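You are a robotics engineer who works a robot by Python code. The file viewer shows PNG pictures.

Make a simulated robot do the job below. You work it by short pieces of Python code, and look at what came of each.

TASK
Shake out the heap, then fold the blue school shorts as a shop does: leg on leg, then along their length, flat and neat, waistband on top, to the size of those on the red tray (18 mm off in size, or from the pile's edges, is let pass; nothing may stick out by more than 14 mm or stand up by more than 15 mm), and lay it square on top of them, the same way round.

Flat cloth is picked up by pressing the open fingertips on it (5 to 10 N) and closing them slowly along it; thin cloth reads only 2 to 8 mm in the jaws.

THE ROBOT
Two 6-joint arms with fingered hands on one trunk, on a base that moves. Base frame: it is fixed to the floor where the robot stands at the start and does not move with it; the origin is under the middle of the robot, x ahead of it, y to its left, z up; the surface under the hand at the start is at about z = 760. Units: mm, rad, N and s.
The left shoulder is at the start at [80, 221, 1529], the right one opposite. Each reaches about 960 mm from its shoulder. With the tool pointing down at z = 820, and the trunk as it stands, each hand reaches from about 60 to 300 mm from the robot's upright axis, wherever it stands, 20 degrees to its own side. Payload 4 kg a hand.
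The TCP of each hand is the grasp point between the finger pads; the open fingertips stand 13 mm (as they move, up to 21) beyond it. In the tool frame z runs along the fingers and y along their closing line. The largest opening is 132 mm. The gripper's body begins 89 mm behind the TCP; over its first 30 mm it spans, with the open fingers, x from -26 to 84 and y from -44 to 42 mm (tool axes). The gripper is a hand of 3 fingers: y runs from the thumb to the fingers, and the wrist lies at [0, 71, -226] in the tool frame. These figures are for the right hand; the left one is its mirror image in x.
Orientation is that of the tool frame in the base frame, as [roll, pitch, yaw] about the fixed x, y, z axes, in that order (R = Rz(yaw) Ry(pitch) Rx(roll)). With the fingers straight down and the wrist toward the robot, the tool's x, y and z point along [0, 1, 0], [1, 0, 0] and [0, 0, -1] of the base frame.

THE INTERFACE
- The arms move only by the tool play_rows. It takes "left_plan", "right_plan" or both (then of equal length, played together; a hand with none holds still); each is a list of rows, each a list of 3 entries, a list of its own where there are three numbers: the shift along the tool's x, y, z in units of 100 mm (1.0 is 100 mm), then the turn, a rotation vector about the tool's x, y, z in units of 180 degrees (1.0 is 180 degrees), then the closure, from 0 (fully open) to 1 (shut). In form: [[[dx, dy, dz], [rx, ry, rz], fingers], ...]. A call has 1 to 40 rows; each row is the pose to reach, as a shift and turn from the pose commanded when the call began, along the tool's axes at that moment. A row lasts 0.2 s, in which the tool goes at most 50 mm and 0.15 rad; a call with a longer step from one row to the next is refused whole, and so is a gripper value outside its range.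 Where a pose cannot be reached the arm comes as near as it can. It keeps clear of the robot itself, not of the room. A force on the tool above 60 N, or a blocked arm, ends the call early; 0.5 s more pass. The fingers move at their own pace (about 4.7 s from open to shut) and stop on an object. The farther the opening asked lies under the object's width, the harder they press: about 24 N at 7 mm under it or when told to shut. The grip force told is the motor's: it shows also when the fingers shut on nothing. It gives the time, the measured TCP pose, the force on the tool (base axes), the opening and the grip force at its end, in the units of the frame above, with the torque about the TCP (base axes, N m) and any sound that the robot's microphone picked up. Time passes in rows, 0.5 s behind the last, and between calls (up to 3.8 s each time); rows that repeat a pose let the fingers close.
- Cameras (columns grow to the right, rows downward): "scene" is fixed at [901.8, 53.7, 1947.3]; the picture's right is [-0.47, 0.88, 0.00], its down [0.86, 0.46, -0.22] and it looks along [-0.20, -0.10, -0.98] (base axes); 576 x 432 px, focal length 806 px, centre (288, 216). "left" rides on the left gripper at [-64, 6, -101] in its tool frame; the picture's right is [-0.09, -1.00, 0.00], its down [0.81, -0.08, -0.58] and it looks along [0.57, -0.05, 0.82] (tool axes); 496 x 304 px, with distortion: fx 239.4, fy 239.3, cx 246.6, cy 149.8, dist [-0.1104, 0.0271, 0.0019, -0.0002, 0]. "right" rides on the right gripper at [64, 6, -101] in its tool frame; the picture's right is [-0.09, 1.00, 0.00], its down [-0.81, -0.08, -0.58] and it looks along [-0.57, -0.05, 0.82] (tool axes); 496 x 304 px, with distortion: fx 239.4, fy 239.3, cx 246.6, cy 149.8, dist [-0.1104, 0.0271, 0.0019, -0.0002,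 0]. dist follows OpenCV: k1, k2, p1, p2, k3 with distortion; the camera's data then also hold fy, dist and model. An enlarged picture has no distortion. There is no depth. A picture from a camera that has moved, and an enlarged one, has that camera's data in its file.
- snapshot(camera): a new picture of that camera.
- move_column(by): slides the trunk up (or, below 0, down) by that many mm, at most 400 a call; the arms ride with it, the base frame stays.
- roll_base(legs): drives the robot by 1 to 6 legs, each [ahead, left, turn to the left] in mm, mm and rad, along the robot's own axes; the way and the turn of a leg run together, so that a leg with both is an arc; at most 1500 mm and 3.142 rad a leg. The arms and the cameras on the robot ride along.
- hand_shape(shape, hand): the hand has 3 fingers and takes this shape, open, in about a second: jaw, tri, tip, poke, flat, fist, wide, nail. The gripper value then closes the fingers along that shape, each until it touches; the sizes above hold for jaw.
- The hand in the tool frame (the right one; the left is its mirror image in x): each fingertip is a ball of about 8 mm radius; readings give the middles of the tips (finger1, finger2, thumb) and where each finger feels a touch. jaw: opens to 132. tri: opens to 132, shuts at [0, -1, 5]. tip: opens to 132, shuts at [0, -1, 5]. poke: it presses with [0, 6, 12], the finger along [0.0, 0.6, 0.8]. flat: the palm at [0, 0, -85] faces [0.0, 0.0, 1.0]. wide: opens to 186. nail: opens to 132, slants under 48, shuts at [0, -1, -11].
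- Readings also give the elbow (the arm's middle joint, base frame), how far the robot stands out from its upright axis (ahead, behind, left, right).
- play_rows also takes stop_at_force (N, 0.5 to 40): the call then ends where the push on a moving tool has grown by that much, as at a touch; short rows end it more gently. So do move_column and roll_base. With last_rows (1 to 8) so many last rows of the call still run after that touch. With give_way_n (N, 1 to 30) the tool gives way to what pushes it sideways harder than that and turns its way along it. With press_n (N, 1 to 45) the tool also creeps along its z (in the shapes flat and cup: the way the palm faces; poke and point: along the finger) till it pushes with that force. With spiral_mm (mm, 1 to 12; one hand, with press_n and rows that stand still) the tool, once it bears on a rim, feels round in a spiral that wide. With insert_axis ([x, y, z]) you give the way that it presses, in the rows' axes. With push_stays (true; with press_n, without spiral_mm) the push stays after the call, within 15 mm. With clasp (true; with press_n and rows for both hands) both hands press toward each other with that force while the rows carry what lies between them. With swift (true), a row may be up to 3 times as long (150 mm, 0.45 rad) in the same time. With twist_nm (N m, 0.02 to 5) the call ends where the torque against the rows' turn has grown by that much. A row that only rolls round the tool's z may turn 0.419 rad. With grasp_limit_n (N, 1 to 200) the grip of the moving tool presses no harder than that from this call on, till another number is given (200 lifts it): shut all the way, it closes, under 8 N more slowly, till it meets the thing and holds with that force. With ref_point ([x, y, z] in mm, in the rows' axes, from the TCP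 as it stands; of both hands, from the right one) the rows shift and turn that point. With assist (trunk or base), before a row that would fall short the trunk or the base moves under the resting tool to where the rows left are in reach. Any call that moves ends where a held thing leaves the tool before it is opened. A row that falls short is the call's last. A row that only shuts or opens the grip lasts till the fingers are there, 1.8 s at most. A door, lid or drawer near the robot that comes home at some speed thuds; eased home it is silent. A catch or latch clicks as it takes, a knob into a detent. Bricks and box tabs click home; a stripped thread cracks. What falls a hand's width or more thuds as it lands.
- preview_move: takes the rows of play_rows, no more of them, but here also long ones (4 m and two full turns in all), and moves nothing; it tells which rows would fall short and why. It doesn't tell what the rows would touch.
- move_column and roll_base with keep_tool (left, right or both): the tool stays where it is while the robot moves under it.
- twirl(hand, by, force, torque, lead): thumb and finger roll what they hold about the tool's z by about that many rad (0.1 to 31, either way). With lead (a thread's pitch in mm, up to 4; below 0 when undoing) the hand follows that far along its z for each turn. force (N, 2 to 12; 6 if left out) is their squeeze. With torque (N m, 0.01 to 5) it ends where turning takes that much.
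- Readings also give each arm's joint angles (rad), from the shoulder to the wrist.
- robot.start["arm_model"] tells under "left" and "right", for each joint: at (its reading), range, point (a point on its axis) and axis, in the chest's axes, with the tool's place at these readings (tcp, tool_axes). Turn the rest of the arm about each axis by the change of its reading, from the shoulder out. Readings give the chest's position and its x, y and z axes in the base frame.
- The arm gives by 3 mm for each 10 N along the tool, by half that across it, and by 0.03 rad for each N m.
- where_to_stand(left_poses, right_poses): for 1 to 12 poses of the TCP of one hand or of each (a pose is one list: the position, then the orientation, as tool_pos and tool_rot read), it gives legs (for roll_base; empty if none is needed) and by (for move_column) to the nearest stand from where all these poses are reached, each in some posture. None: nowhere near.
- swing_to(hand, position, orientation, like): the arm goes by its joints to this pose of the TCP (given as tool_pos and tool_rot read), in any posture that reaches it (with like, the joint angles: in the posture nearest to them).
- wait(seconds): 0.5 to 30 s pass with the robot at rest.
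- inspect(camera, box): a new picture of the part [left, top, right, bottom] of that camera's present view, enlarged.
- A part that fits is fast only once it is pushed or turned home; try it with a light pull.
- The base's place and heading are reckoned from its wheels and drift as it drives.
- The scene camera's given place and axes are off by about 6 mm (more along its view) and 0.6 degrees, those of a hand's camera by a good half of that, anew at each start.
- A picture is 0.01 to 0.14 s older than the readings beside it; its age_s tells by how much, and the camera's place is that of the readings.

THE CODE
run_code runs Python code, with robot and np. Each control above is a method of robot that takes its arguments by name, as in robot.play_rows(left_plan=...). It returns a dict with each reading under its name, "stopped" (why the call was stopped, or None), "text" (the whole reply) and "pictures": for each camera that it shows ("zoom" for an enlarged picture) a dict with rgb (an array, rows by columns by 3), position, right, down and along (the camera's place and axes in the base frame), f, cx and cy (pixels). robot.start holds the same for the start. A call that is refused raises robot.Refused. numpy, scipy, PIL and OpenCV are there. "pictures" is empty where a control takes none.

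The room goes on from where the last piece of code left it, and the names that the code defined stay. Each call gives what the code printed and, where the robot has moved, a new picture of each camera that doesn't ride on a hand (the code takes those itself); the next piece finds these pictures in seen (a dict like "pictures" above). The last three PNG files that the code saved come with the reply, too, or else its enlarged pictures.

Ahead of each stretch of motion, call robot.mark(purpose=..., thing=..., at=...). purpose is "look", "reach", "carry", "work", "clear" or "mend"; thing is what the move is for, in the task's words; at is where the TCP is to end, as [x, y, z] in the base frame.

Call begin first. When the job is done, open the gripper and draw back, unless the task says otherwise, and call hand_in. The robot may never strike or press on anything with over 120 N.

Request:
begin()

```text
The code runs in /workdir/runs/start0.
clock: 0.0
left_tool_pos: [728.2, 220.9, 997.8]
left_tool_rot: [2.643, 0.0, 1.569]
left_ft_force: [0.0, 0.0, 0.0]
left_ft_torque: [0.0, 0.0, 0.0]
left_finger_gap: 131.8
left_grip_force: 0.0
left_shape: jaw
left_fingertips: [[-11.7, 74.2, 6.2], [11.9, 73.9, 4.9], [1.1, -75.3, 3.7]]
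left_joint angles: [0.0, 0.639, 0.0, 0.991, 0.0, -1.826, -0.002]
left_elbow: [334.0, 221.0, 1250.0]
right_tool_pos: [653.4, -195.5, 978.0]
right_tool_rot: [-3.14, 0.0, 1.571]
right_ft_force: [0.0, 0.0, 0.0]
right_ft_torque: [0.0, 0.0, 0.0]
right_finger_gap: 131.8
right_grip_force: 0.0
right_shape: jaw
right_fingertips: [[12.6, 74.4, 5.1], [-12.4, 74.1, 5.3], [0.0, -75.0, 3.6]]
right_joint angles: [-0.04, 0.901, 0.0, 0.428, 0.028, -2.025, 0.042]
right_elbow: [397.0, -208.0, 1325.0]
trunk travel left (down, up): [-781.0, 59.0]
robot x, y, heading: [-0.1, 1.3, 0.002]
stands out: [810.0, 290.0, 290.0, 300.0]
chest position: [5.9, 0.1, 1528.5]
chest axes: [[1.0, 0.0, -0.0038], [0.0, 1.0, -0.0001], [0.0038, 0.0001, 1.0]]
at 0 s; pictures: scene
```

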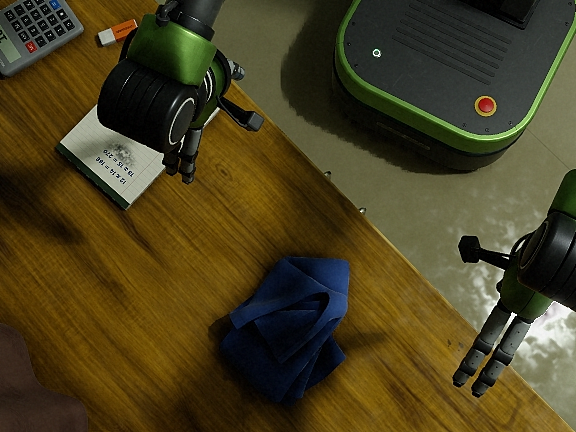

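```python
import numpy as np, cv2
from PIL import Image
print(robot.start.keys())
print(robot.start['arm_model'])
def save(p,name,scale=1):
    im=Image.fromarray(p['rgb'])
    if scale!=1: im=im.resize((int(im.width*scale),int(im.height*scale)),Image.LANCZOS)
    im.save(name)
pics={}
for c in ['scene','left','right']:
    r=robot.snapshot(camera=c)
    p=r['pictures'][c]; pics[c]=p
    print(c,{k:v for k,v in p.items() if k!='rgb'})
    save(p,c+'.png',2)
print(r['text'])
```

```text
dict_keys(['stopped', 'text', 'clock', 'left_tool_pos', 'left_tool_rot', 'left_ft_force', 'left_ft_torque', 'left_finger_gap', 'left_grip_force', 'left_shape', 'left_fingertips', 'left_joint angles', 'left_elbow', 'right_tool_pos', 'right_tool_rot', 'right_ft_force', 'right_ft_torque', 'right_finger_gap', 'right_grip_force', 'right_shape', 'right_fingertips', 'right_joint angles', 'right_elbow', 'trunk travel left (down, up)', 'robot x, y, heading', 'stands out', 'chest position', 'chest axes', 'pictures', 'arm_model'])
{'left': {'at': [0.0, 0.63897, 0.0, 0.991, -0.00035, -1.82579, -0.00122], 'range': [[-1.8675, 1.8675], [-1.15192, 2.16421], [0.0, 0.0], [0.03491, 2.56563], [-2.86234, 2.86234], [-2.00713, 2.00713], [-3.00197, 3.00197]], 'point': [[73.7, 220.7, 104.1], [74.1, 220.7, 0.4], [141.6, 220.7, -89.6], [329.3, 220.7, -277.0], [440.9, 220.8, -308.0], [673.0, 220.8, -293.3], [659.6, 220.8, -362.0]], 'axis': [[-0.0038, -0.0001, 1.0], [0.0, -1.0, -0.0001], [0.0, 0.0, 0.0], [0.0, -1.0, -0.0001], [-0.998, 0.0, -0.0629], [0.0001, -1.0, -0.0003], [0.1908, -0.0003, 0.9816]], 'slides': [False, False, False, False, False, False, False], 'tcp': [720.5, 220.7, -524.9], 'tool_axes': [[0.0012, 1.0, 0.0001], [0.8746, -0.0011, 0.4848], [0.4848, -0.0005, -0.8746]]}, 'right': {'at': [-0.03962, 0.90042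, 0.0, 0.42795, 0.02793, -2.02371, 0.04259], 'range': [[-1.8675, 1.8675], [-1.15192, 2.16421], [0.0, 0.0], [0.03491, 2.56563], [-2.86234, 2.86234], [-2.00713, 2.00713], [-3.00197, 3.00197]], 'point': [[73.7, -221.0, 104.0], [74.1, -220.9, 0.4], [162.5, -217.5, -69.1], [392.1, -208.4, -201.6], [489.4, -204.5, -264.4], [715.2, -195.6, -319.3], [670.5, -195.6, -373.2]], 'axis': [[0.0038, 0.0001, -1.0], [0.0395, -0.9992, 0.0001], [0.0, 0.0, 0.0], [0.0395, -0.9992, 0.0001], [0.9709, 0.0384, -0.2364], [0.0329, -0.9991, -0.0271], [-0.6382, -0.0001, -0.7699]], 'slides': [False, False, False, False, False, False, False], 'tcp': [645.8, -195.6, -545.4], 'tool_axes': [[-0.0001, 1.0, -0.0001], [1.0, 0.0001, 0.006], [0.006, -0.0001, -1.0]]}}
scene {'position': array([ 901.8,   53.7, 1947.3]), 'right': array([-0.4731,  0.881 ,  0.    ]), 'down': array([ 0.8591,  0.4613, -0.2217]), 'along': array([-0.1953, -0.1049, -0.9751]), 'f': 806.1, 'cx': 288.0, 'cy': 216.0, 'age_s': 0.037}
left {'position': array([ 685.4,  155.9, 1089.1]), 'right': array([-0.8748, -0.0926, -0.4756]), 'down': array([-0.341 ,  0.8149,  0.4687]), 'along': array([ 0.3441,  0.5723, -0.7444]), 'f': 239.4, 'cx': 246.6, 'cy': 149.8, 'fy': 239.3, 'dist': array([-0.1104,  0.0271,  0.0019, -0.0002,  0.    ]), 'model': 'radial', 'age_s': 0.024}
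right {'position': array([ 660. , -131.1, 1079. ]), 'right': array([ 0.9958, -0.0918, -0.0019]), 'down': array([-0.074 , -0.8142,  0.5758]), 'along': array([-0.0544, -0.5732, -0.8176]), 'f': 239.4, 'cx': 246.6, 'cy': 149.8, 'fy': 239.3, 'dist': array([-0.1104,  0.0271,  0.0019, -0.0002,  0.    ]), 'model': 'radial', 'age_s': 0.027}
taken
at 0 s; pictures: scene.png, left.png, right.png
```

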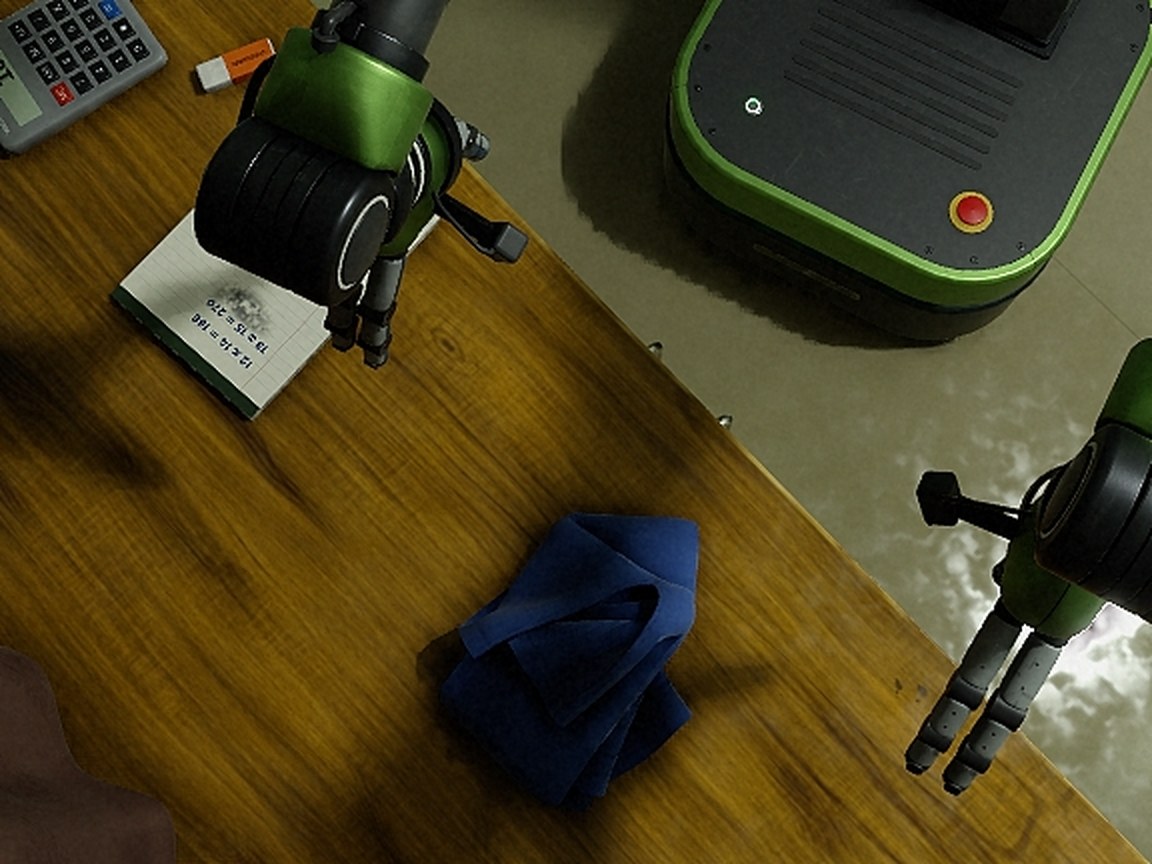

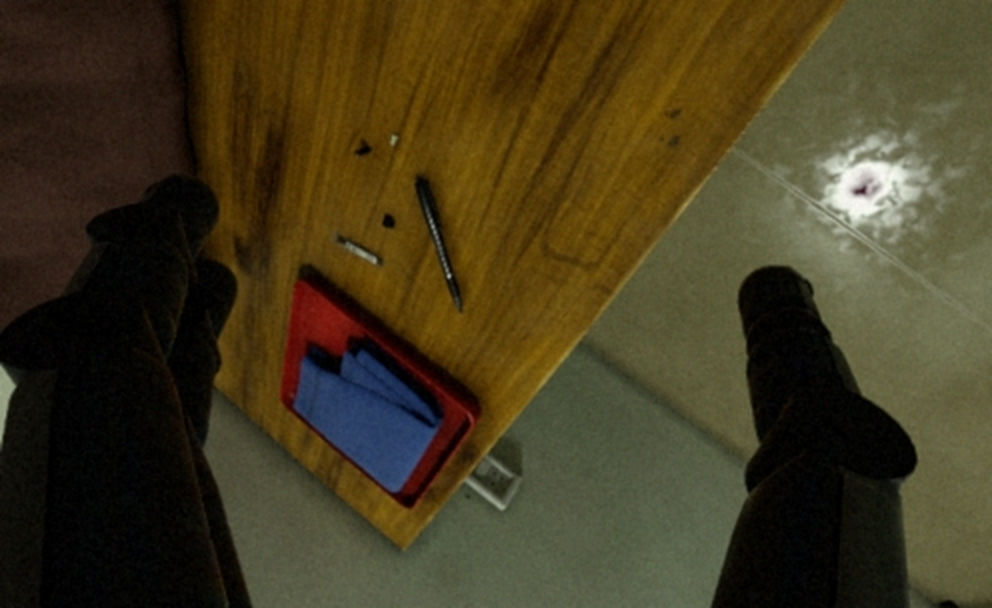

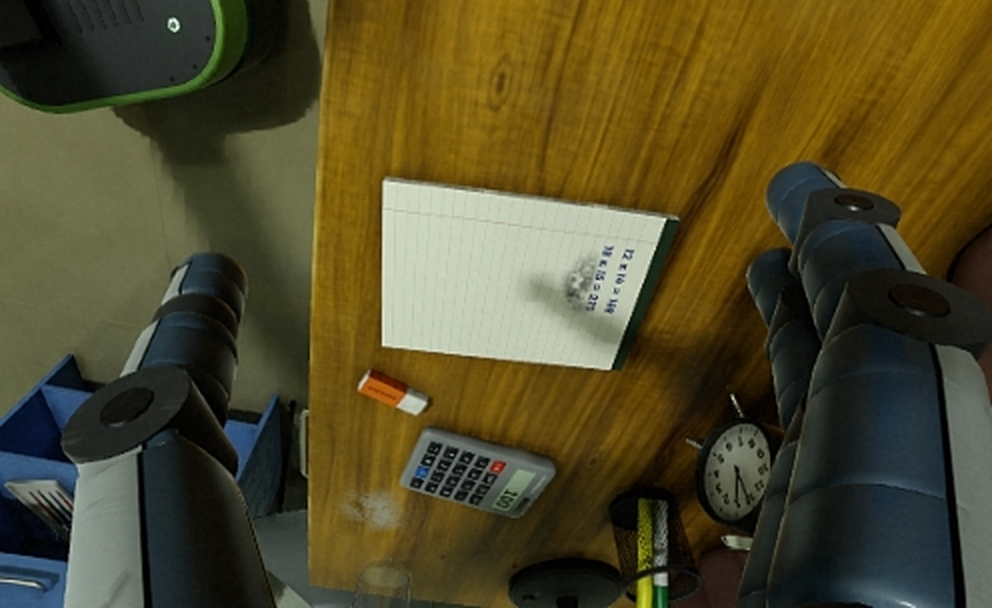

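```python
def ray(p,u,v):
    if 'dist' in p and p.get('dist') is not None and np.any(np.abs(p['dist'])>0):
        K=np.array([[p['f'],0,p['cx']],[0,p.get('fy',p['f']),p['cy']],[0,0,1]])
        xy=cv2.undistortPointsIter(np.array([[[u,v]]],float),K,np.array(p['dist'],float),None,None,(cv2.TERM_CRITERIA_COUNT|cv2.TERM_CRITERIA_EPS,50,1e-9))[0,0]
    else:
        xy=[(u-p['cx'])/p['f'],(v-p['cy'])/p.get('fy',p['f'])]
    d=np.array(p['along'])+xy[0]*np.array(p['right'])+xy[1]*np.array(p['down'])
    return np.array(p['position'],float),d
def bp(p,u,v,z=760):
    o,d=ray(p,u,v); t=(z-o[2])/d[2]; return o+t*d
def proj(p,X):
    X=np.atleast_2d(np.array(X,float))-np.array(p['position'])
    z=X@np.array(p['along']); x=X@np.array(p['right'])/z; y=X@np.array(p['down'])/z
    if 'dist' in p and p.get('dist') is not None:
        k1,k2,p1,p2,k3=p['dist']; r2=x*x+y*y; f=1+k1*r2+k2*r2*r2+k3*r2**3
        x,y=x*f+2*p1*x*y+p2*(r2+2*x*x), y*f+p1*(r2+2*y*y)+2*p2*x*y
    return np.stack([p['cx']+p['f']*x,p['cy']+p.get('fy',p['f'])*y],-1), z
def ortho(p,xr,yr,z=760,s=1.0,grid=50,gain=1.0):
    # picture: up = +x, left = +y
    xs=np.arange(xr[1],xr[0],-1/s); ys=np.arange(yr[1],yr[0],-1/s)
    Y,X=np.meshgrid(ys,xs)
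    P=np.stack([X.ravel(),Y.ravel(),np.full(X.size,z)],-1)
    uv,zz=proj(p,P)
    D=P-np.array(p['position']); rr=np.hypot(D@np.array(p['right']),D@np.array(p['down']))/np.maximum(zz,1e-6)
    uv[(zz<=0)|(rr>1.7)]=-10
    im=cv2.remap(p['rgb'],uv[:,0].reshape(X.shape).astype('f'),uv[:,1].reshape(X.shape).astype('f'),cv2.INTER_CUBIC)
    if gain!=1: im=(255*(im/255.)**(1/gain)).clip(0,255).astype('uint8')
    im=im.copy()
    if grid:
        ov=im.copy()
        for x in np.arange(np.ceil(xr[0]/grid)*grid,xr[1],grid):
            r=int((xr[1]-x)*s); cv2.line(ov,(0,r),(im.shape[1],r),(255,255,255),1); cv2.putText(im,str(int(x)),(2,r-2),0,0.4,(255,255,0),1); cv2.putText(ov,str(int(x)),(2,r-2),0,0.4,(255,255,0),1)
        for y in np.arange(np.ceil(yr[0]/grid)*grid,yr[1],grid):
            c=int((yr[1]-y)*s); cv2.line(ov,(c,0),(c,im.shape[0]),(255,255,255),1); cv2.putText(im,str(int(y)),(c+2,12),0,0.4,(255,255,0),1); cv2.putText(ov,str(int(y)),(c+2,12),0,0.4,(255,255,0),1)
        im=cv2.addWeighted(im,0.75,ov,0.25,0)
    return im
ims=[ortho(pics[c],(300,1400),(-700,1000),760,0.7,100,1.3) for c in ['scene','left','right']]
for c,im in zip(['scene','left','right'],ims): Image.fromarray(im).save('o_'+c+'.png')
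```

```text
at 0 s; pictures: o_scene.png, o_left.png, o_right.png
```

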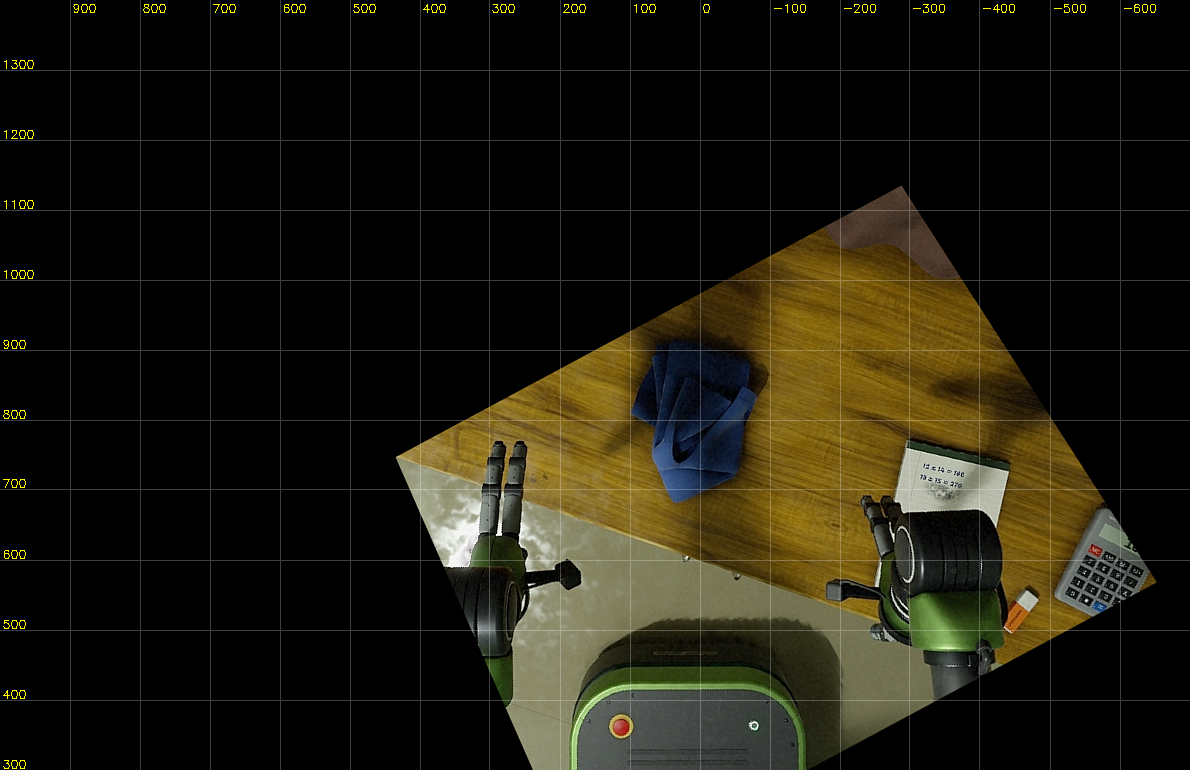

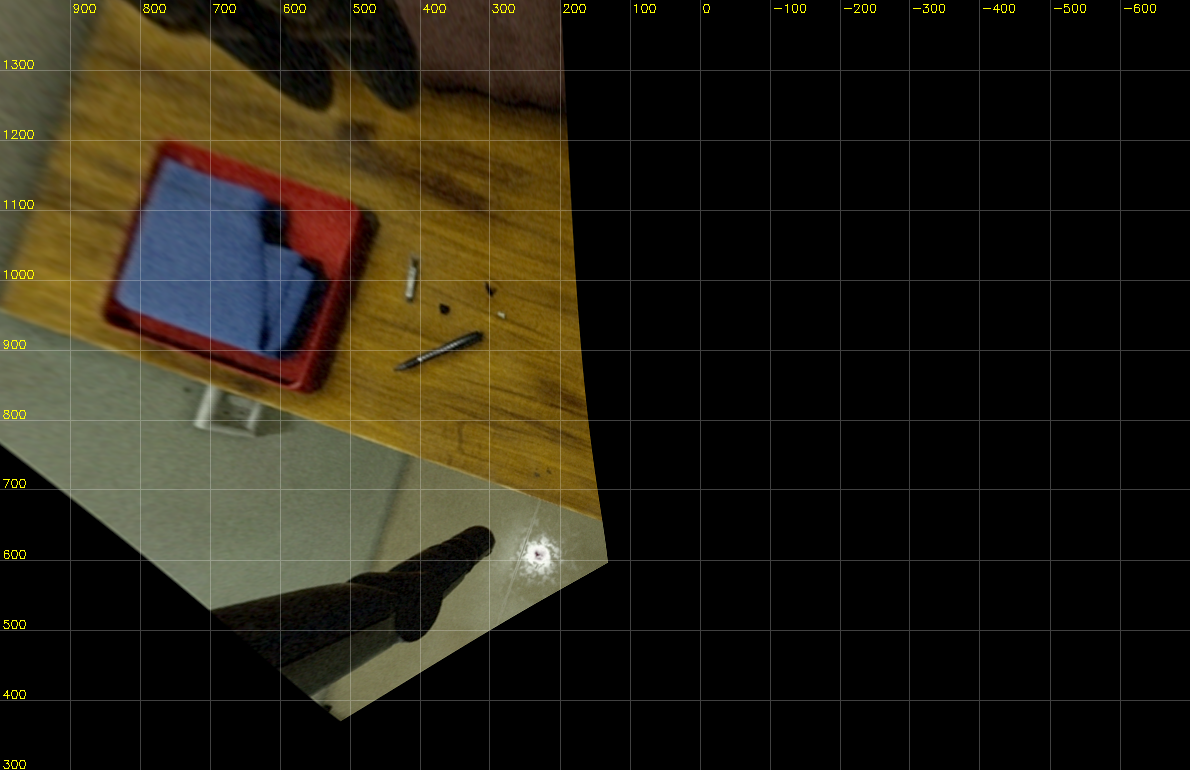

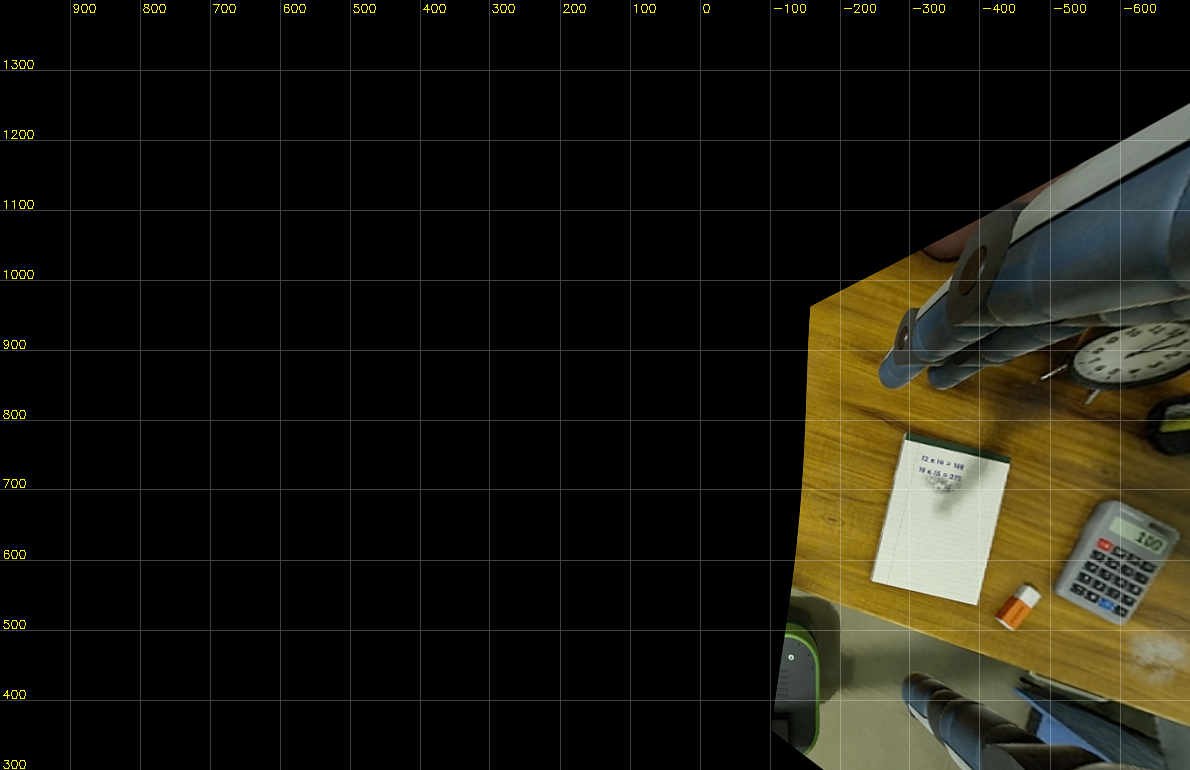

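```python
def gam(rgb,g=1.8): return (255*(rgb/255.)**(1/g)).clip(0,255).astype('uint8')
def zoom(cam,box,name=None,g=1.5,n=1):
    acc=None
    for i in range(n):
        r=robot.inspect(camera=cam,box=box); p=r['pictures']['zoom']
        acc=p['rgb'].astype(float) if acc is None else acc+p['rgb']
    p=dict(p); p['rgb']=(acc/n).round().astype('uint8')
    if name: Image.fromarray(gam(acc/n,g)).save(name)
    return p
zh=zoom('scene',[195,240,375,420],'heap.png',1.9,4)
print({k:v for k,v in zh.items() if k!='rgb'},zh['rgb'].shape)
zt=zoom('left',[125,125,255,265],'tray.png',1.4,4)
print({k:v for k,v in zt.items() if k!='rgb'},zt['rgb'].shape)
Image.fromarray(ortho(zt,(800,1250),(450,900),780,2,50,1.4)).save('o_tray.png')
```

```text
{'position': array([ 901.8,   53.7, 1947.3]), 'right': array([-0.4731,  0.881 ,  0.    ]), 'down': array([ 0.8591,  0.4613, -0.2217]), 'along': array([-0.1953, -0.1049, -0.9751]), 'f': 1934.7, 'cx': 295.2, 'cy': -57.6, 'age_s': 0.037} (432, 576, 3)
{'position': array([ 685.4,  155.9, 1089.1]), 'right': array([-0.8748, -0.0926, -0.4756]), 'down': array([-0.341 ,  0.8149,  0.4687]), 'along': array([ 0.3441,  0.5723, -0.7444]), 'f': 498.1, 'cx': 372.1, 'cy': 53.5, 'age_s': 0.024} (305, 496, 3)
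at 0 s; pictures: heap.png, tray.png, o_tray.png
```

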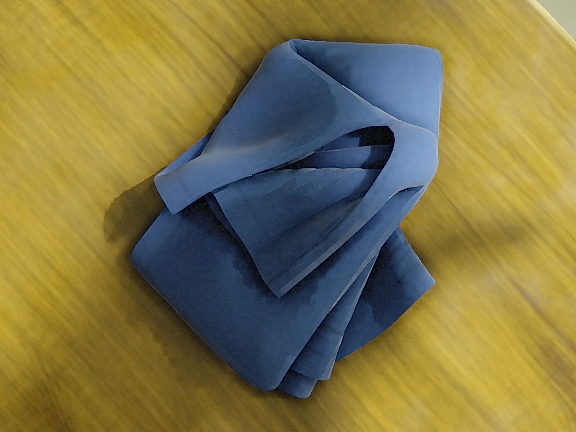

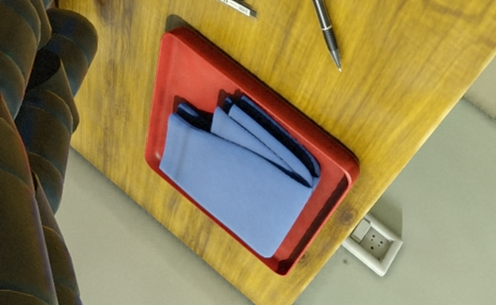

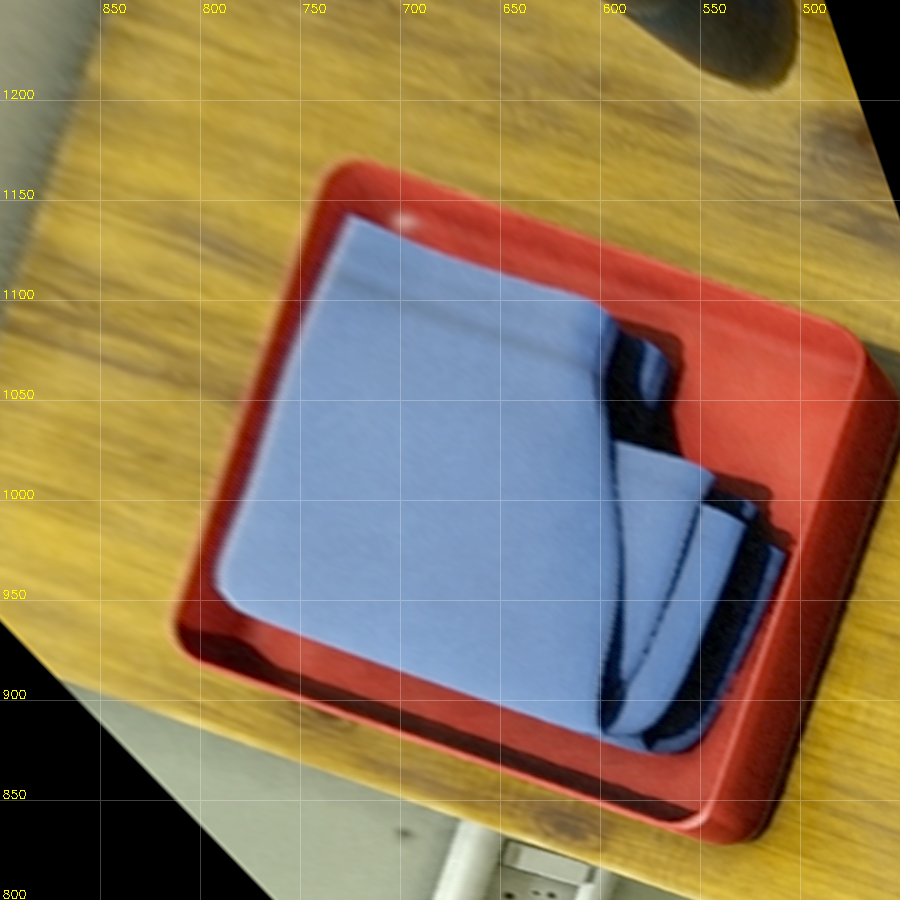

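```python
def zsave(cam,box,name,g=1.5,n=6,scale=2):
    p=zoom(cam,box,None,g,n)
    im=Image.fromarray(gam(p['rgb'],g)); im=im.resize((im.width*scale,im.height*scale),Image.BICUBIC); im.save(name); return p
zt1=zsave('left',[140,160,230,215],'tray1.png',1.5)
zt2=zsave('left',[140,195,230,250],'tray2.png',1.5)
zh1=zsave('scene',[215,250,360,360],'heap1.png',2.0)
```

```text
at 0 s; pictures: tray1.png, tray2.png, heap1.png
```

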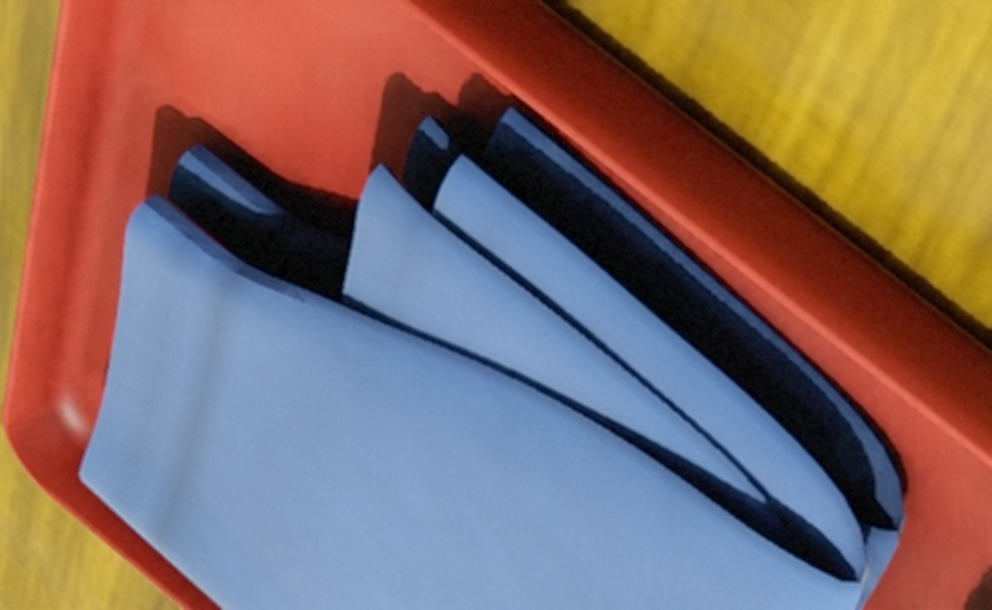

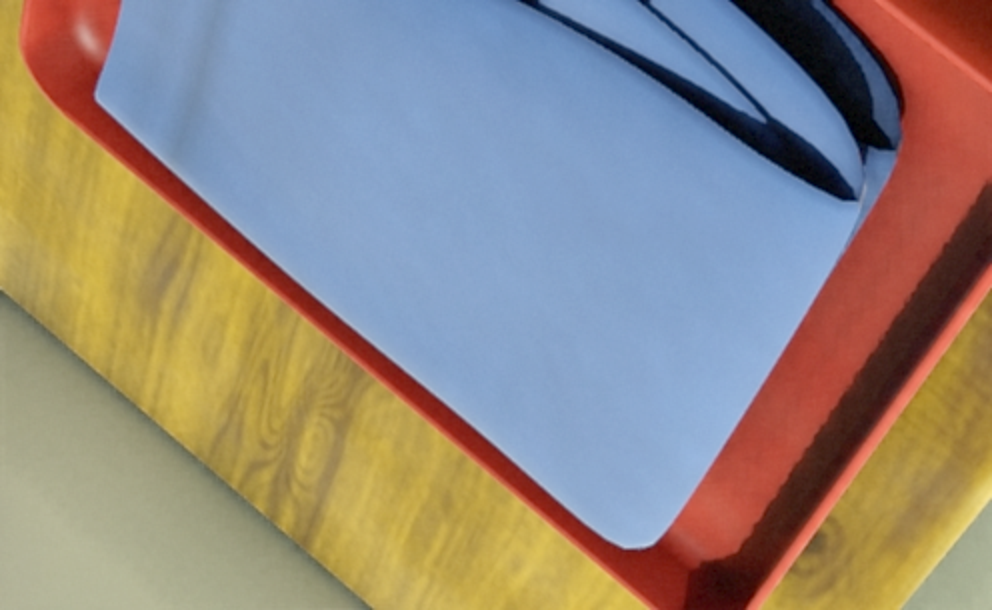

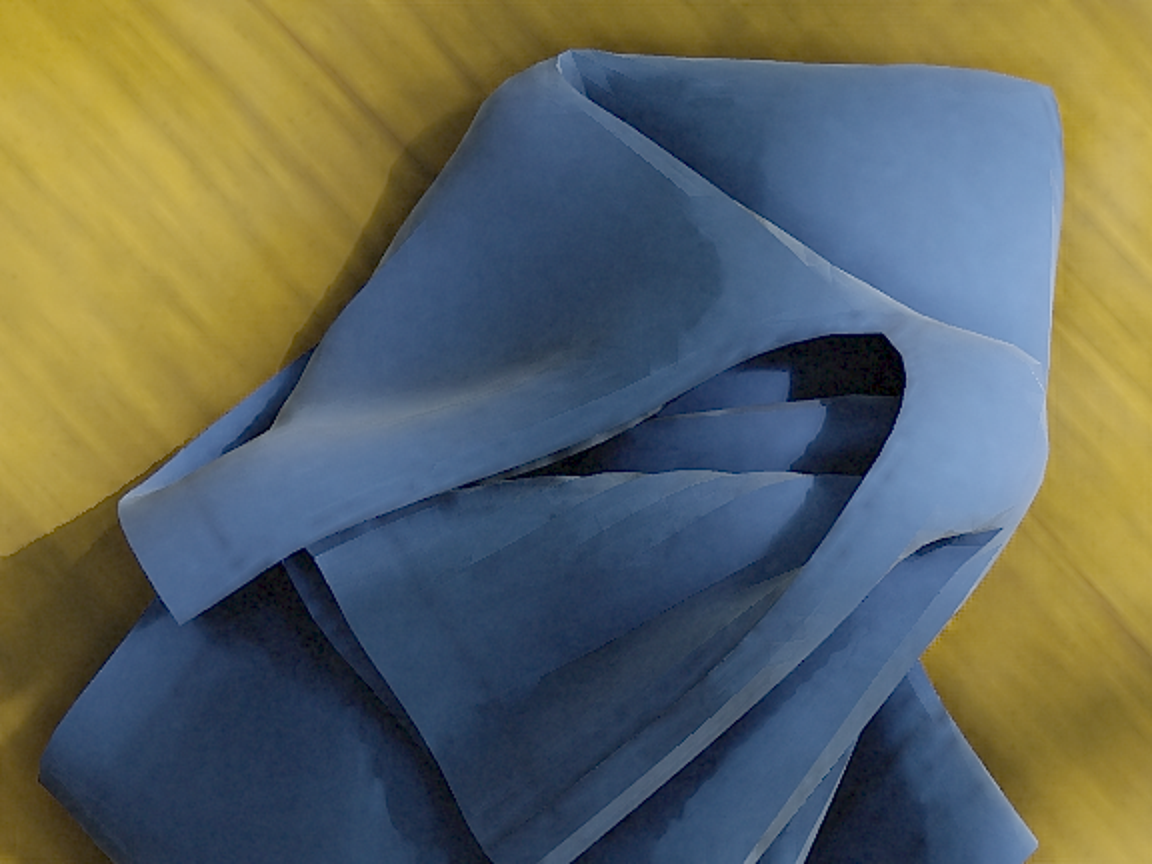

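```python
from scipy.spatial.transform import Rotation as Rot, Slerp
from scipy.optimize import least_squares
AM=robot.start['arm_model']
def RofE(e): return Rot.from_euler('xyz',e).as_matrix()
def EofR(R): return Rot.from_matrix(R).as_euler('xyz')
def rv(v):
    v=np.asarray(v,float); t=np.linalg.norm(v)
    if t<1e-12: return np.eye(3)
    k=v/t; K=np.array([[0,-k[2],k[1]],[k[2],0,-k[0]],[-k[1],k[0],0]])
    return np.eye(3)+np.sin(t)*K+(1-np.cos(t))*K@K
JI=[0,1,3,4,5,6]
def fk(h,q,allp=False):
    m=AM[h]; R=np.eye(3); t=np.zeros(3); pts=[]; axs=[]
    for i in JI:
        a=np.array(m['axis'][i]); a=a/np.linalg.norm(a); p=np.array(m['point'][i])
        pts.append(R@p+t); axs.append(R@a)
        Ri=rv(a*(q[i]-m['at'][i])); ti=p-Ri@p
        t=R@ti+t; R=R@Ri
    P=R@np.array(m['tcp'])+t; RT=R@np.array(m['tool_axes']).T
    return (P,RT,np.array(pts),np.array(axs)) if allp else (P,RT)
def ik(h,P,R,q0,it=60):
    m=AM[h]; lo=np.array([r[0] for r in m['range']]); hi=np.array([r[1] for r in m['range']])
    q=np.clip(np.array(q0,float),lo,hi)
    for k in range(it):
        p,r,pts,axs=fk(h,q,True)
        e=np.r_[P-p,200*Rot.from_matrix(R@r.T).as_rotvec()]
        if np.linalg.norm(e)<0.05: break
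        J=np.r_[np.cross(axs,p-pts).T,200*axs.T]
        dq=J.T@np.linalg.solve(J@J.T+25*np.eye(6),e)
        s=np.abs(dq).max(); 
        if s>0.3: dq*=0.3/s
        q[JI]+=dq; q=np.clip(q,lo,hi)
    marg=np.minimum(q-lo,hi-q)[JI]
    return q,np.linalg.norm(e),marg
S=robot.start
for h in ['left','right']:
    p,r=fk(h,S[h+'_joint angles']); C=np.array(S['chest axes']).T
    print(C@p+S['chest position'],EofR(C@r),S[h+'_tool_pos'])
# desk edge
sc=pics['scene']
e1=bp(sc,245,92.5); e2=bp(sc,560,417); print(e1,e2,np.degrees(np.arctan2(e2[0]-e1[0],e2[1]-e1[1])))
e3=bp(pics['left'],201,274.5); e4=bp(pics['right'],154.5,292); print(e3,e4,np.degrees(np.arctan2(e3[0]-e4[0],e3[1]-e4[1])))
for nm,uv in dict(A=(172,215),A2=(155,180),B=(280,297),mid=(390,127),sh=(105,235)).items():
    print(nm,[bp(zh,*uv,z).round() for z in (760,800,830)])
# blue thing right of robot
for uv in [(35,178),(140,198),(0,215),(153,205)]:
    print(uv,[bp(pics['right'],*uv,z).round() for z in (0,300,500)])
zsave('right',[0,150,200,304],'rlow.png',1.5,3)
```

```text
[ 724.37239159  220.59471121 1000.84967159] [2.63942517e+00 5.08074812e-04 1.56880817e+00] [728.2, 220.9, 997.8]
[ 649.66078944 -195.26670985  981.09971335] [ 3.14005468e+00 -2.29189536e-04  1.57174754e+00] [653.4, -195.5, 978.0]
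[ 521.20752269 -227.08572986  760.        ] [739.64789505 407.91228644 760.        ] 18.98330215960849
[ 959.82228135 1003.68944324  760.        ] [ 308.40042793 -859.96339165  760.        ] 19.266580642634068
A [array([850., -60., 760.]), array([851., -56., 800.]), array([853., -53., 830.])]
A2 [array([836., -79., 760.]), array([838., -75., 800.]), array([840., -71., 830.])]
B [array([862.,  22., 760.]), array([863.,  23., 800.]), array([864.,  24., 830.])]
mid [array([739.,  33., 760.]), array([745.,  33., 800.]), array([749.,  34., 830.])]
sh [array([880., -90., 760.]), array([880., -85., 800.]), array([881., -81., 830.])]
(35, 178) [array([-819., -984.,    0.]), array([-408., -747.,  300.]), array([-134., -589.,  500.])]
(140, 198) [array([ -151., -1212.,     0.]), array([  75., -911.,  300.]), array([ 225., -711.,  500.])]
(0, 215) [array([-1381., -1327.,     0.]), array([-813., -994.,  300.]), array([-435., -773.,  500.])]
(153, 205) [array([  -84., -1284.,     0.]), array([ 123., -964.,  300.]), array([ 261., -750.,  500.])]
at 0 s; pictures: rlow.png
```

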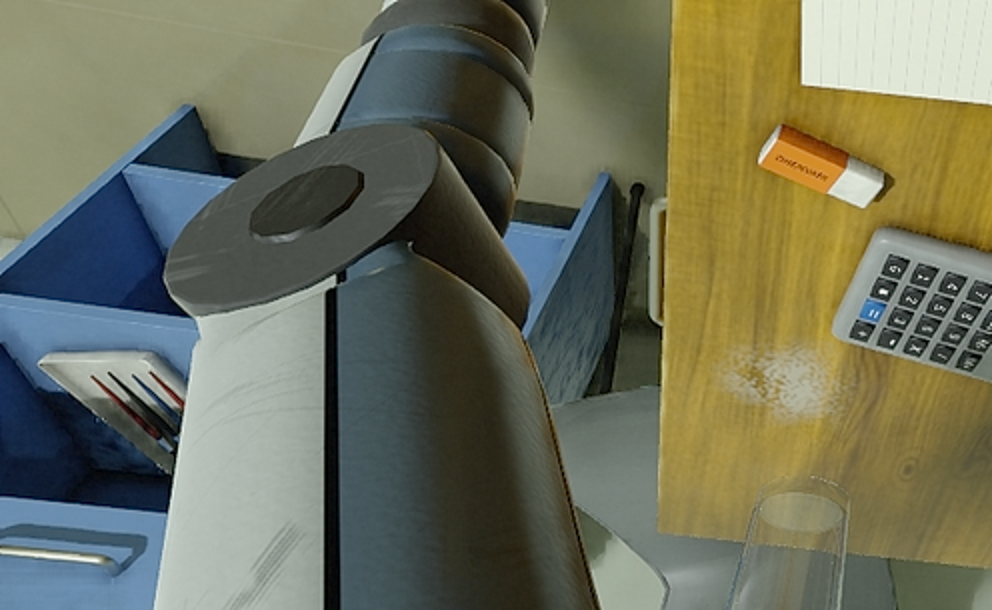

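```python
TH=np.radians(-19.1); O=np.array([600.,0,0]); RD=rv([0,0,TH])
def W(p): return O+RD@np.array(p,float)      # desk -> base
def D(p): return RD.T@(np.array(p,float)-O)  # base -> desk
def zenh(cam,box,name,n=8,scale=2,lo=0.5,hi=99.5,ch=2,g=1.4):
    acc=0
    for i in range(n):
        p=robot.inspect(camera=cam,box=box)['pictures']['zoom']; acc=acc+p['rgb'].astype(float)
    a=acc/n; p=dict(p); p['rgb']=a.round().astype('uint8')
    b=a[...,2]*0.6+a[...,1]*0.4; l,h=np.percentile(b,[lo,hi]); b=((b-l)/(h-l)).clip(0,1)**(1/g)
    im=Image.fromarray((b*255).astype('uint8')); im.resize((im.width*scale,im.height*scale),Image.BICUBIC).save(name); return p
zb=zenh('scene',[240,300,336,372],'b.png')
za=zenh('scene',[220,275,316,347],'a.png')
zc=zenh('scene',[265,325,361,410],'c.png')
```

```text
at 0 s; pictures: b.png, a.png, c.png
```

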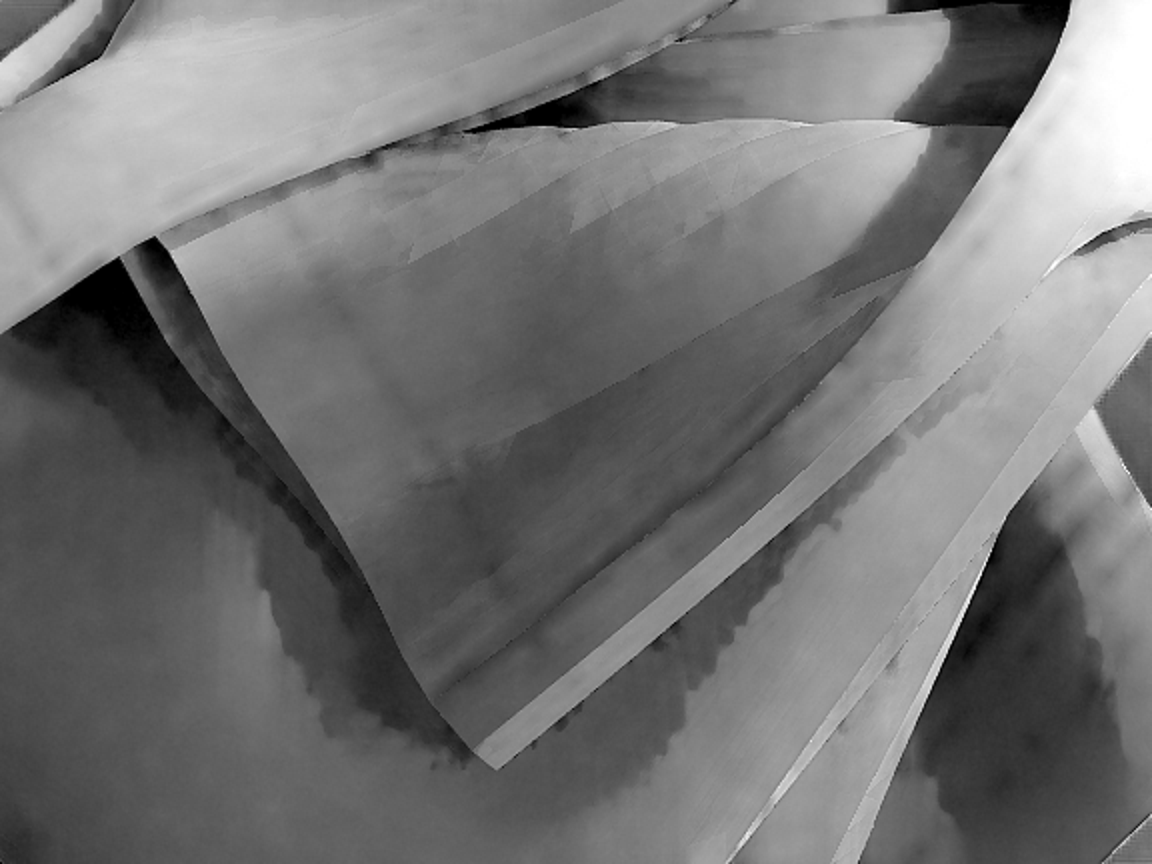

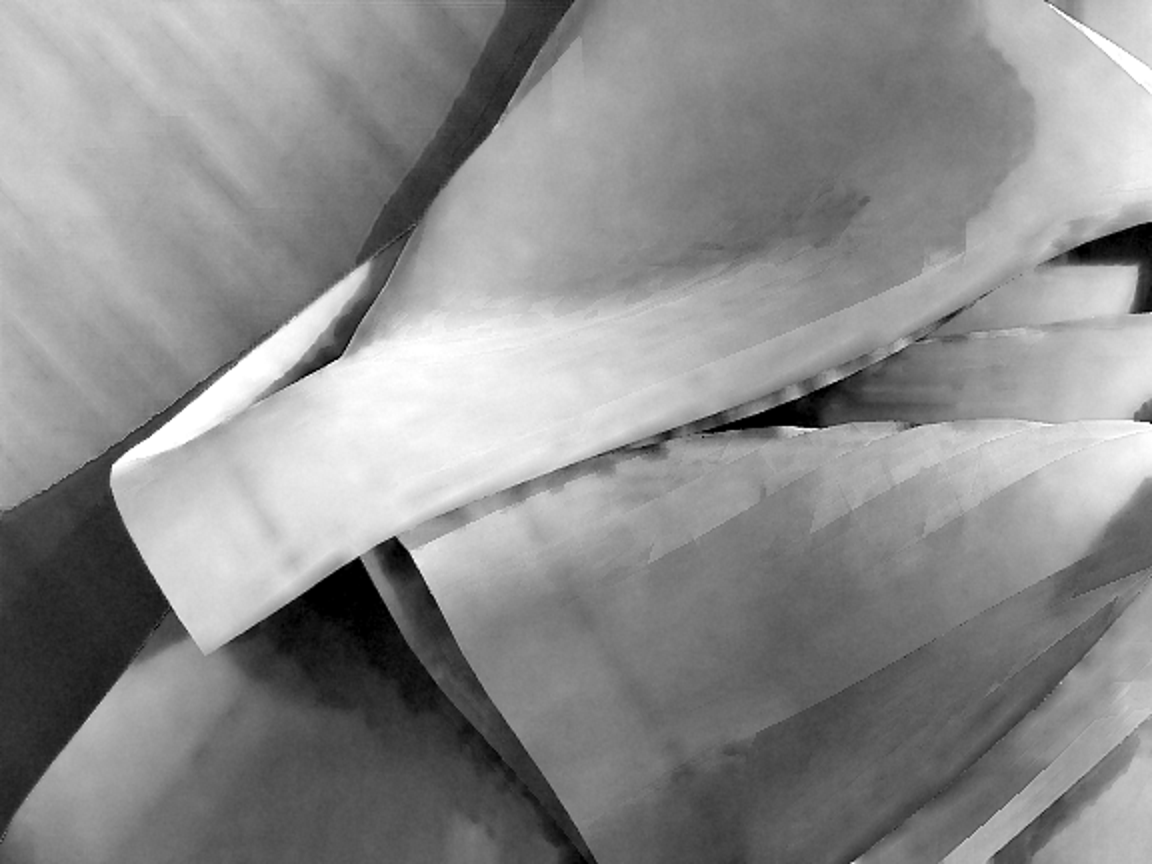

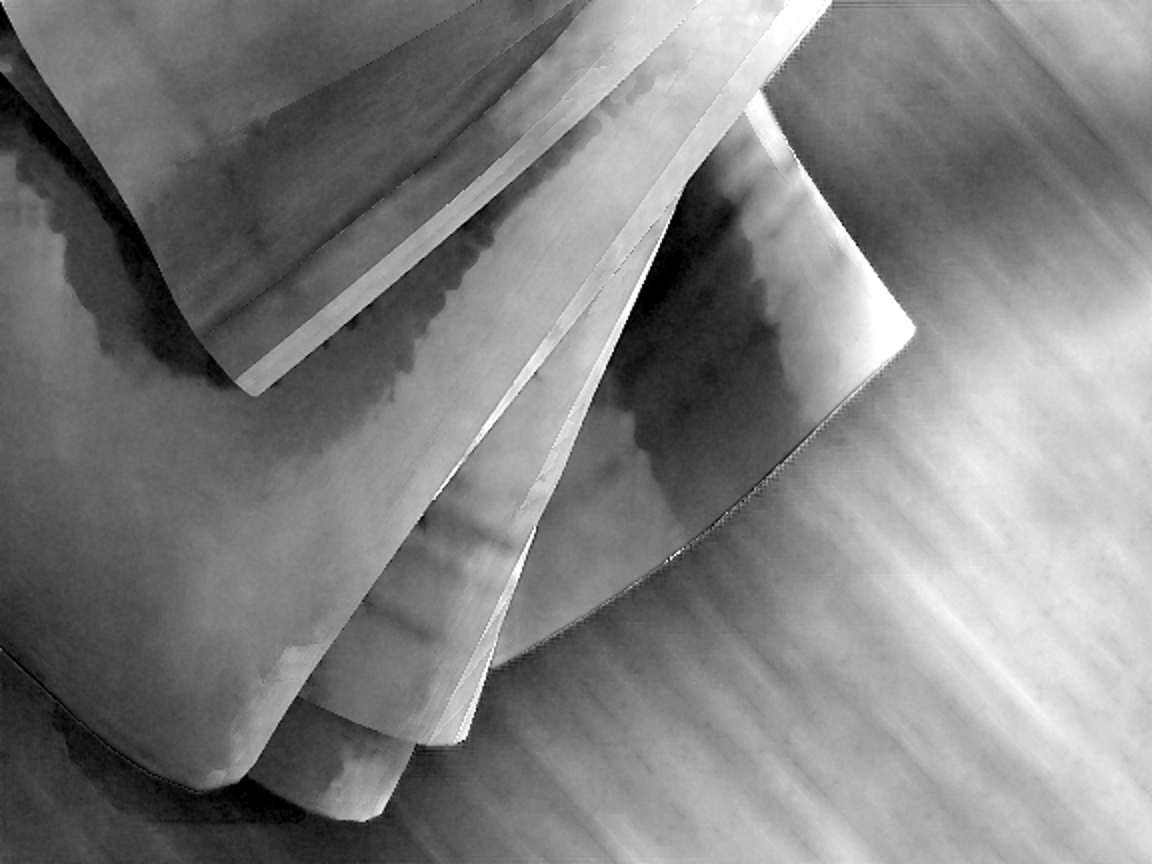

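```python
R0=np.array([[0,1,0],[1,0,0],[0,0,-1.]]).T
def ori(yaw=0,pitch=0,roll=0,spin=0):
    # spin about tool axis (seen from above, ccw), then roll (fingers lean to +y for +roll), pitch (fingers lean ahead), yaw; degrees
    r=np.radians
    return rv([0,0,r(yaw)])@rv([0,-r(pitch),0])@rv([r(roll),0,0])@rv([0,0,r(spin)])@R0
seeds=[[0,0.64,0,0.99,0,-1.8,0],[0,0.3,0,0.8,0.8,-1.6,1.2],[0,0.3,0,0.8,-0.8,-1.6,-1.2],[0,0.3,0,1.5,1.2,-1.2,1.5],[0,0.3,0,1.5,-1.2,-1.2,-1.5]]
def reach(h,P,R):
    best=None
    for s in seeds:
        q,e,m=ik(h,np.array(P,float),R,s,40)
        if e<1: return q,m.min()
    return None,-1
import time; t=time.time()
for name,R in [('down',ori()),('p20',ori(pitch=20)),('p40',ori(pitch=40)),('spin-90',ori(spin=-90)),('spin+90',ori(spin=90)),('spin-45',ori(spin=-45)),('spin+45',ori(spin=45)),('spin180',ori(spin=180))]:
    print(name)
    for hz in (1530,1430,1330,1230,1130):
        row=''
        for x in range(250,951,50):
            q,m=reach('left',[x,180,770-hz],R); row+= ' .  ' if q is None else '%3d '%(x//10)
        print(hz,row)
print(time.time()-t)
```

```text
down
1530  25  30  35  40  45  .   .   .   .   .   .   .   .   .   .  
1430  .   .   .   .   .   .   55  .   .   .   .   .   .   .   .  
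1330  .   .   .   .   .   .   .   .   .   .   .   .   .   .   .  
1230  .   .   .   .   .   .   .   .   .   .   .   .   .   .   .  
1130  .   .   .   .   .   .   .   .   .   .   .   .   .   .   .  
p20
1530  25  30  35  40  45  50  55  .   .   .   .   .   .   .   .  
1430  25  30  35  40  45  50  55  60  65  .   .   .   .   .   .  
1330  .   .   .   .   .   .   .   .   65  70  .   .   .   .   .  
1230  .   .   .   .   .   .   .   .   .   .   75  .   .   .   .  
1130  .   .   .   .   .   .   .   .   .   .   .   .   .   .   .  
p40
1530  25  30  35  40  45  50  55  60  .   .   .   .   .   .   .  
1430  25  30  35  40  45  50  55  60  65  70  .   .   .   .   .  
1330  25  30  35  40  45  50  55  60  65  70  75  .   .   .   .  
1230  .   30  35  .   .   .   .   .   65  70  75  80  .   .   .  
1130  .   .   .   .   .   .   .   .   .   .   .   80  85  .   .  
spin-90
1530  25  30  35  40  45  50  .   .   .   .   .   .   .   .   .  
1430  25  30  35  40  45  50  55  60  .   .   .   .   .   .   .  
1330  .   .   35  40  45  50  55  60  65  70  .   .   .   .   .  
1230  .   .   .   .   .   .   .   60  65  70  .   .   .   .   .  
1130  .   .   .   .   .   .   .   .   .   70  75  .   .   .   .  
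spin+90
1530  25  30  35  40  45  50  55  .   .   .   .   .   .   .   .  
1430  25  30  35  40  45  50  55  60  .   .   .   .   .   .   .  
1330  25  30  35  40  45  50  55  60  65  70  .   .   .   .   .  
1230  .   .   .   .   45  50  55  60  65  70  75  .   .   .   .  
1130  .   .   .   .   .   .   .   .   65  70  75  .   .   .   .  
spin-45
1530  25  30  35  40  45  50  .   .   .   .   .   .   .   .   .  
1430  .   .   .   .   .   50  55  .   .   .   .   .   .   .   .  
1330  .   .   .   .   .   .   .   .   65  .   .   .   .   .   .  
1230  .   .   .   .   .   .   .   .   .   70  .   .   .   .   .  
1130  .   .   .   .   .   .   .   .   .   .   .   .   .   .   .  
spin+45
1530  25  30  35  40  45  50  .   .   .   .   .   .   .   .   .  
1430  25  30  35  40  45  50  55  60  .   .   .   .   .   .   .  
1330  .   .   .   .   .   .   .   .   65  .   .   .   .   .   .  
1230  .   .   .   .   .   .   .   .   .   70  .   .   .   .   .  
1130  .   .   .   .   .   .   .   .   .   .   .   .   .   .   .  
spin180
1530  25  30  35  40  45  50  55  60  .   .   .   .   .   .   .  
1430  25  30  35  40  45  50  55  .   .   70  .   .   .   .   .  
1330  25  30  35  40  45  .   .   .   .   .   .   .   .   .   .  
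1230  .   30  35  40  .   .   .   .   .   .   .   .   .   .   .  
1130  .   .   .   .   .   .   .   .   .   .   .   .   .   .   .  
53.43902897834778
at 0 s; pictures: none, as the robot has not moved
```

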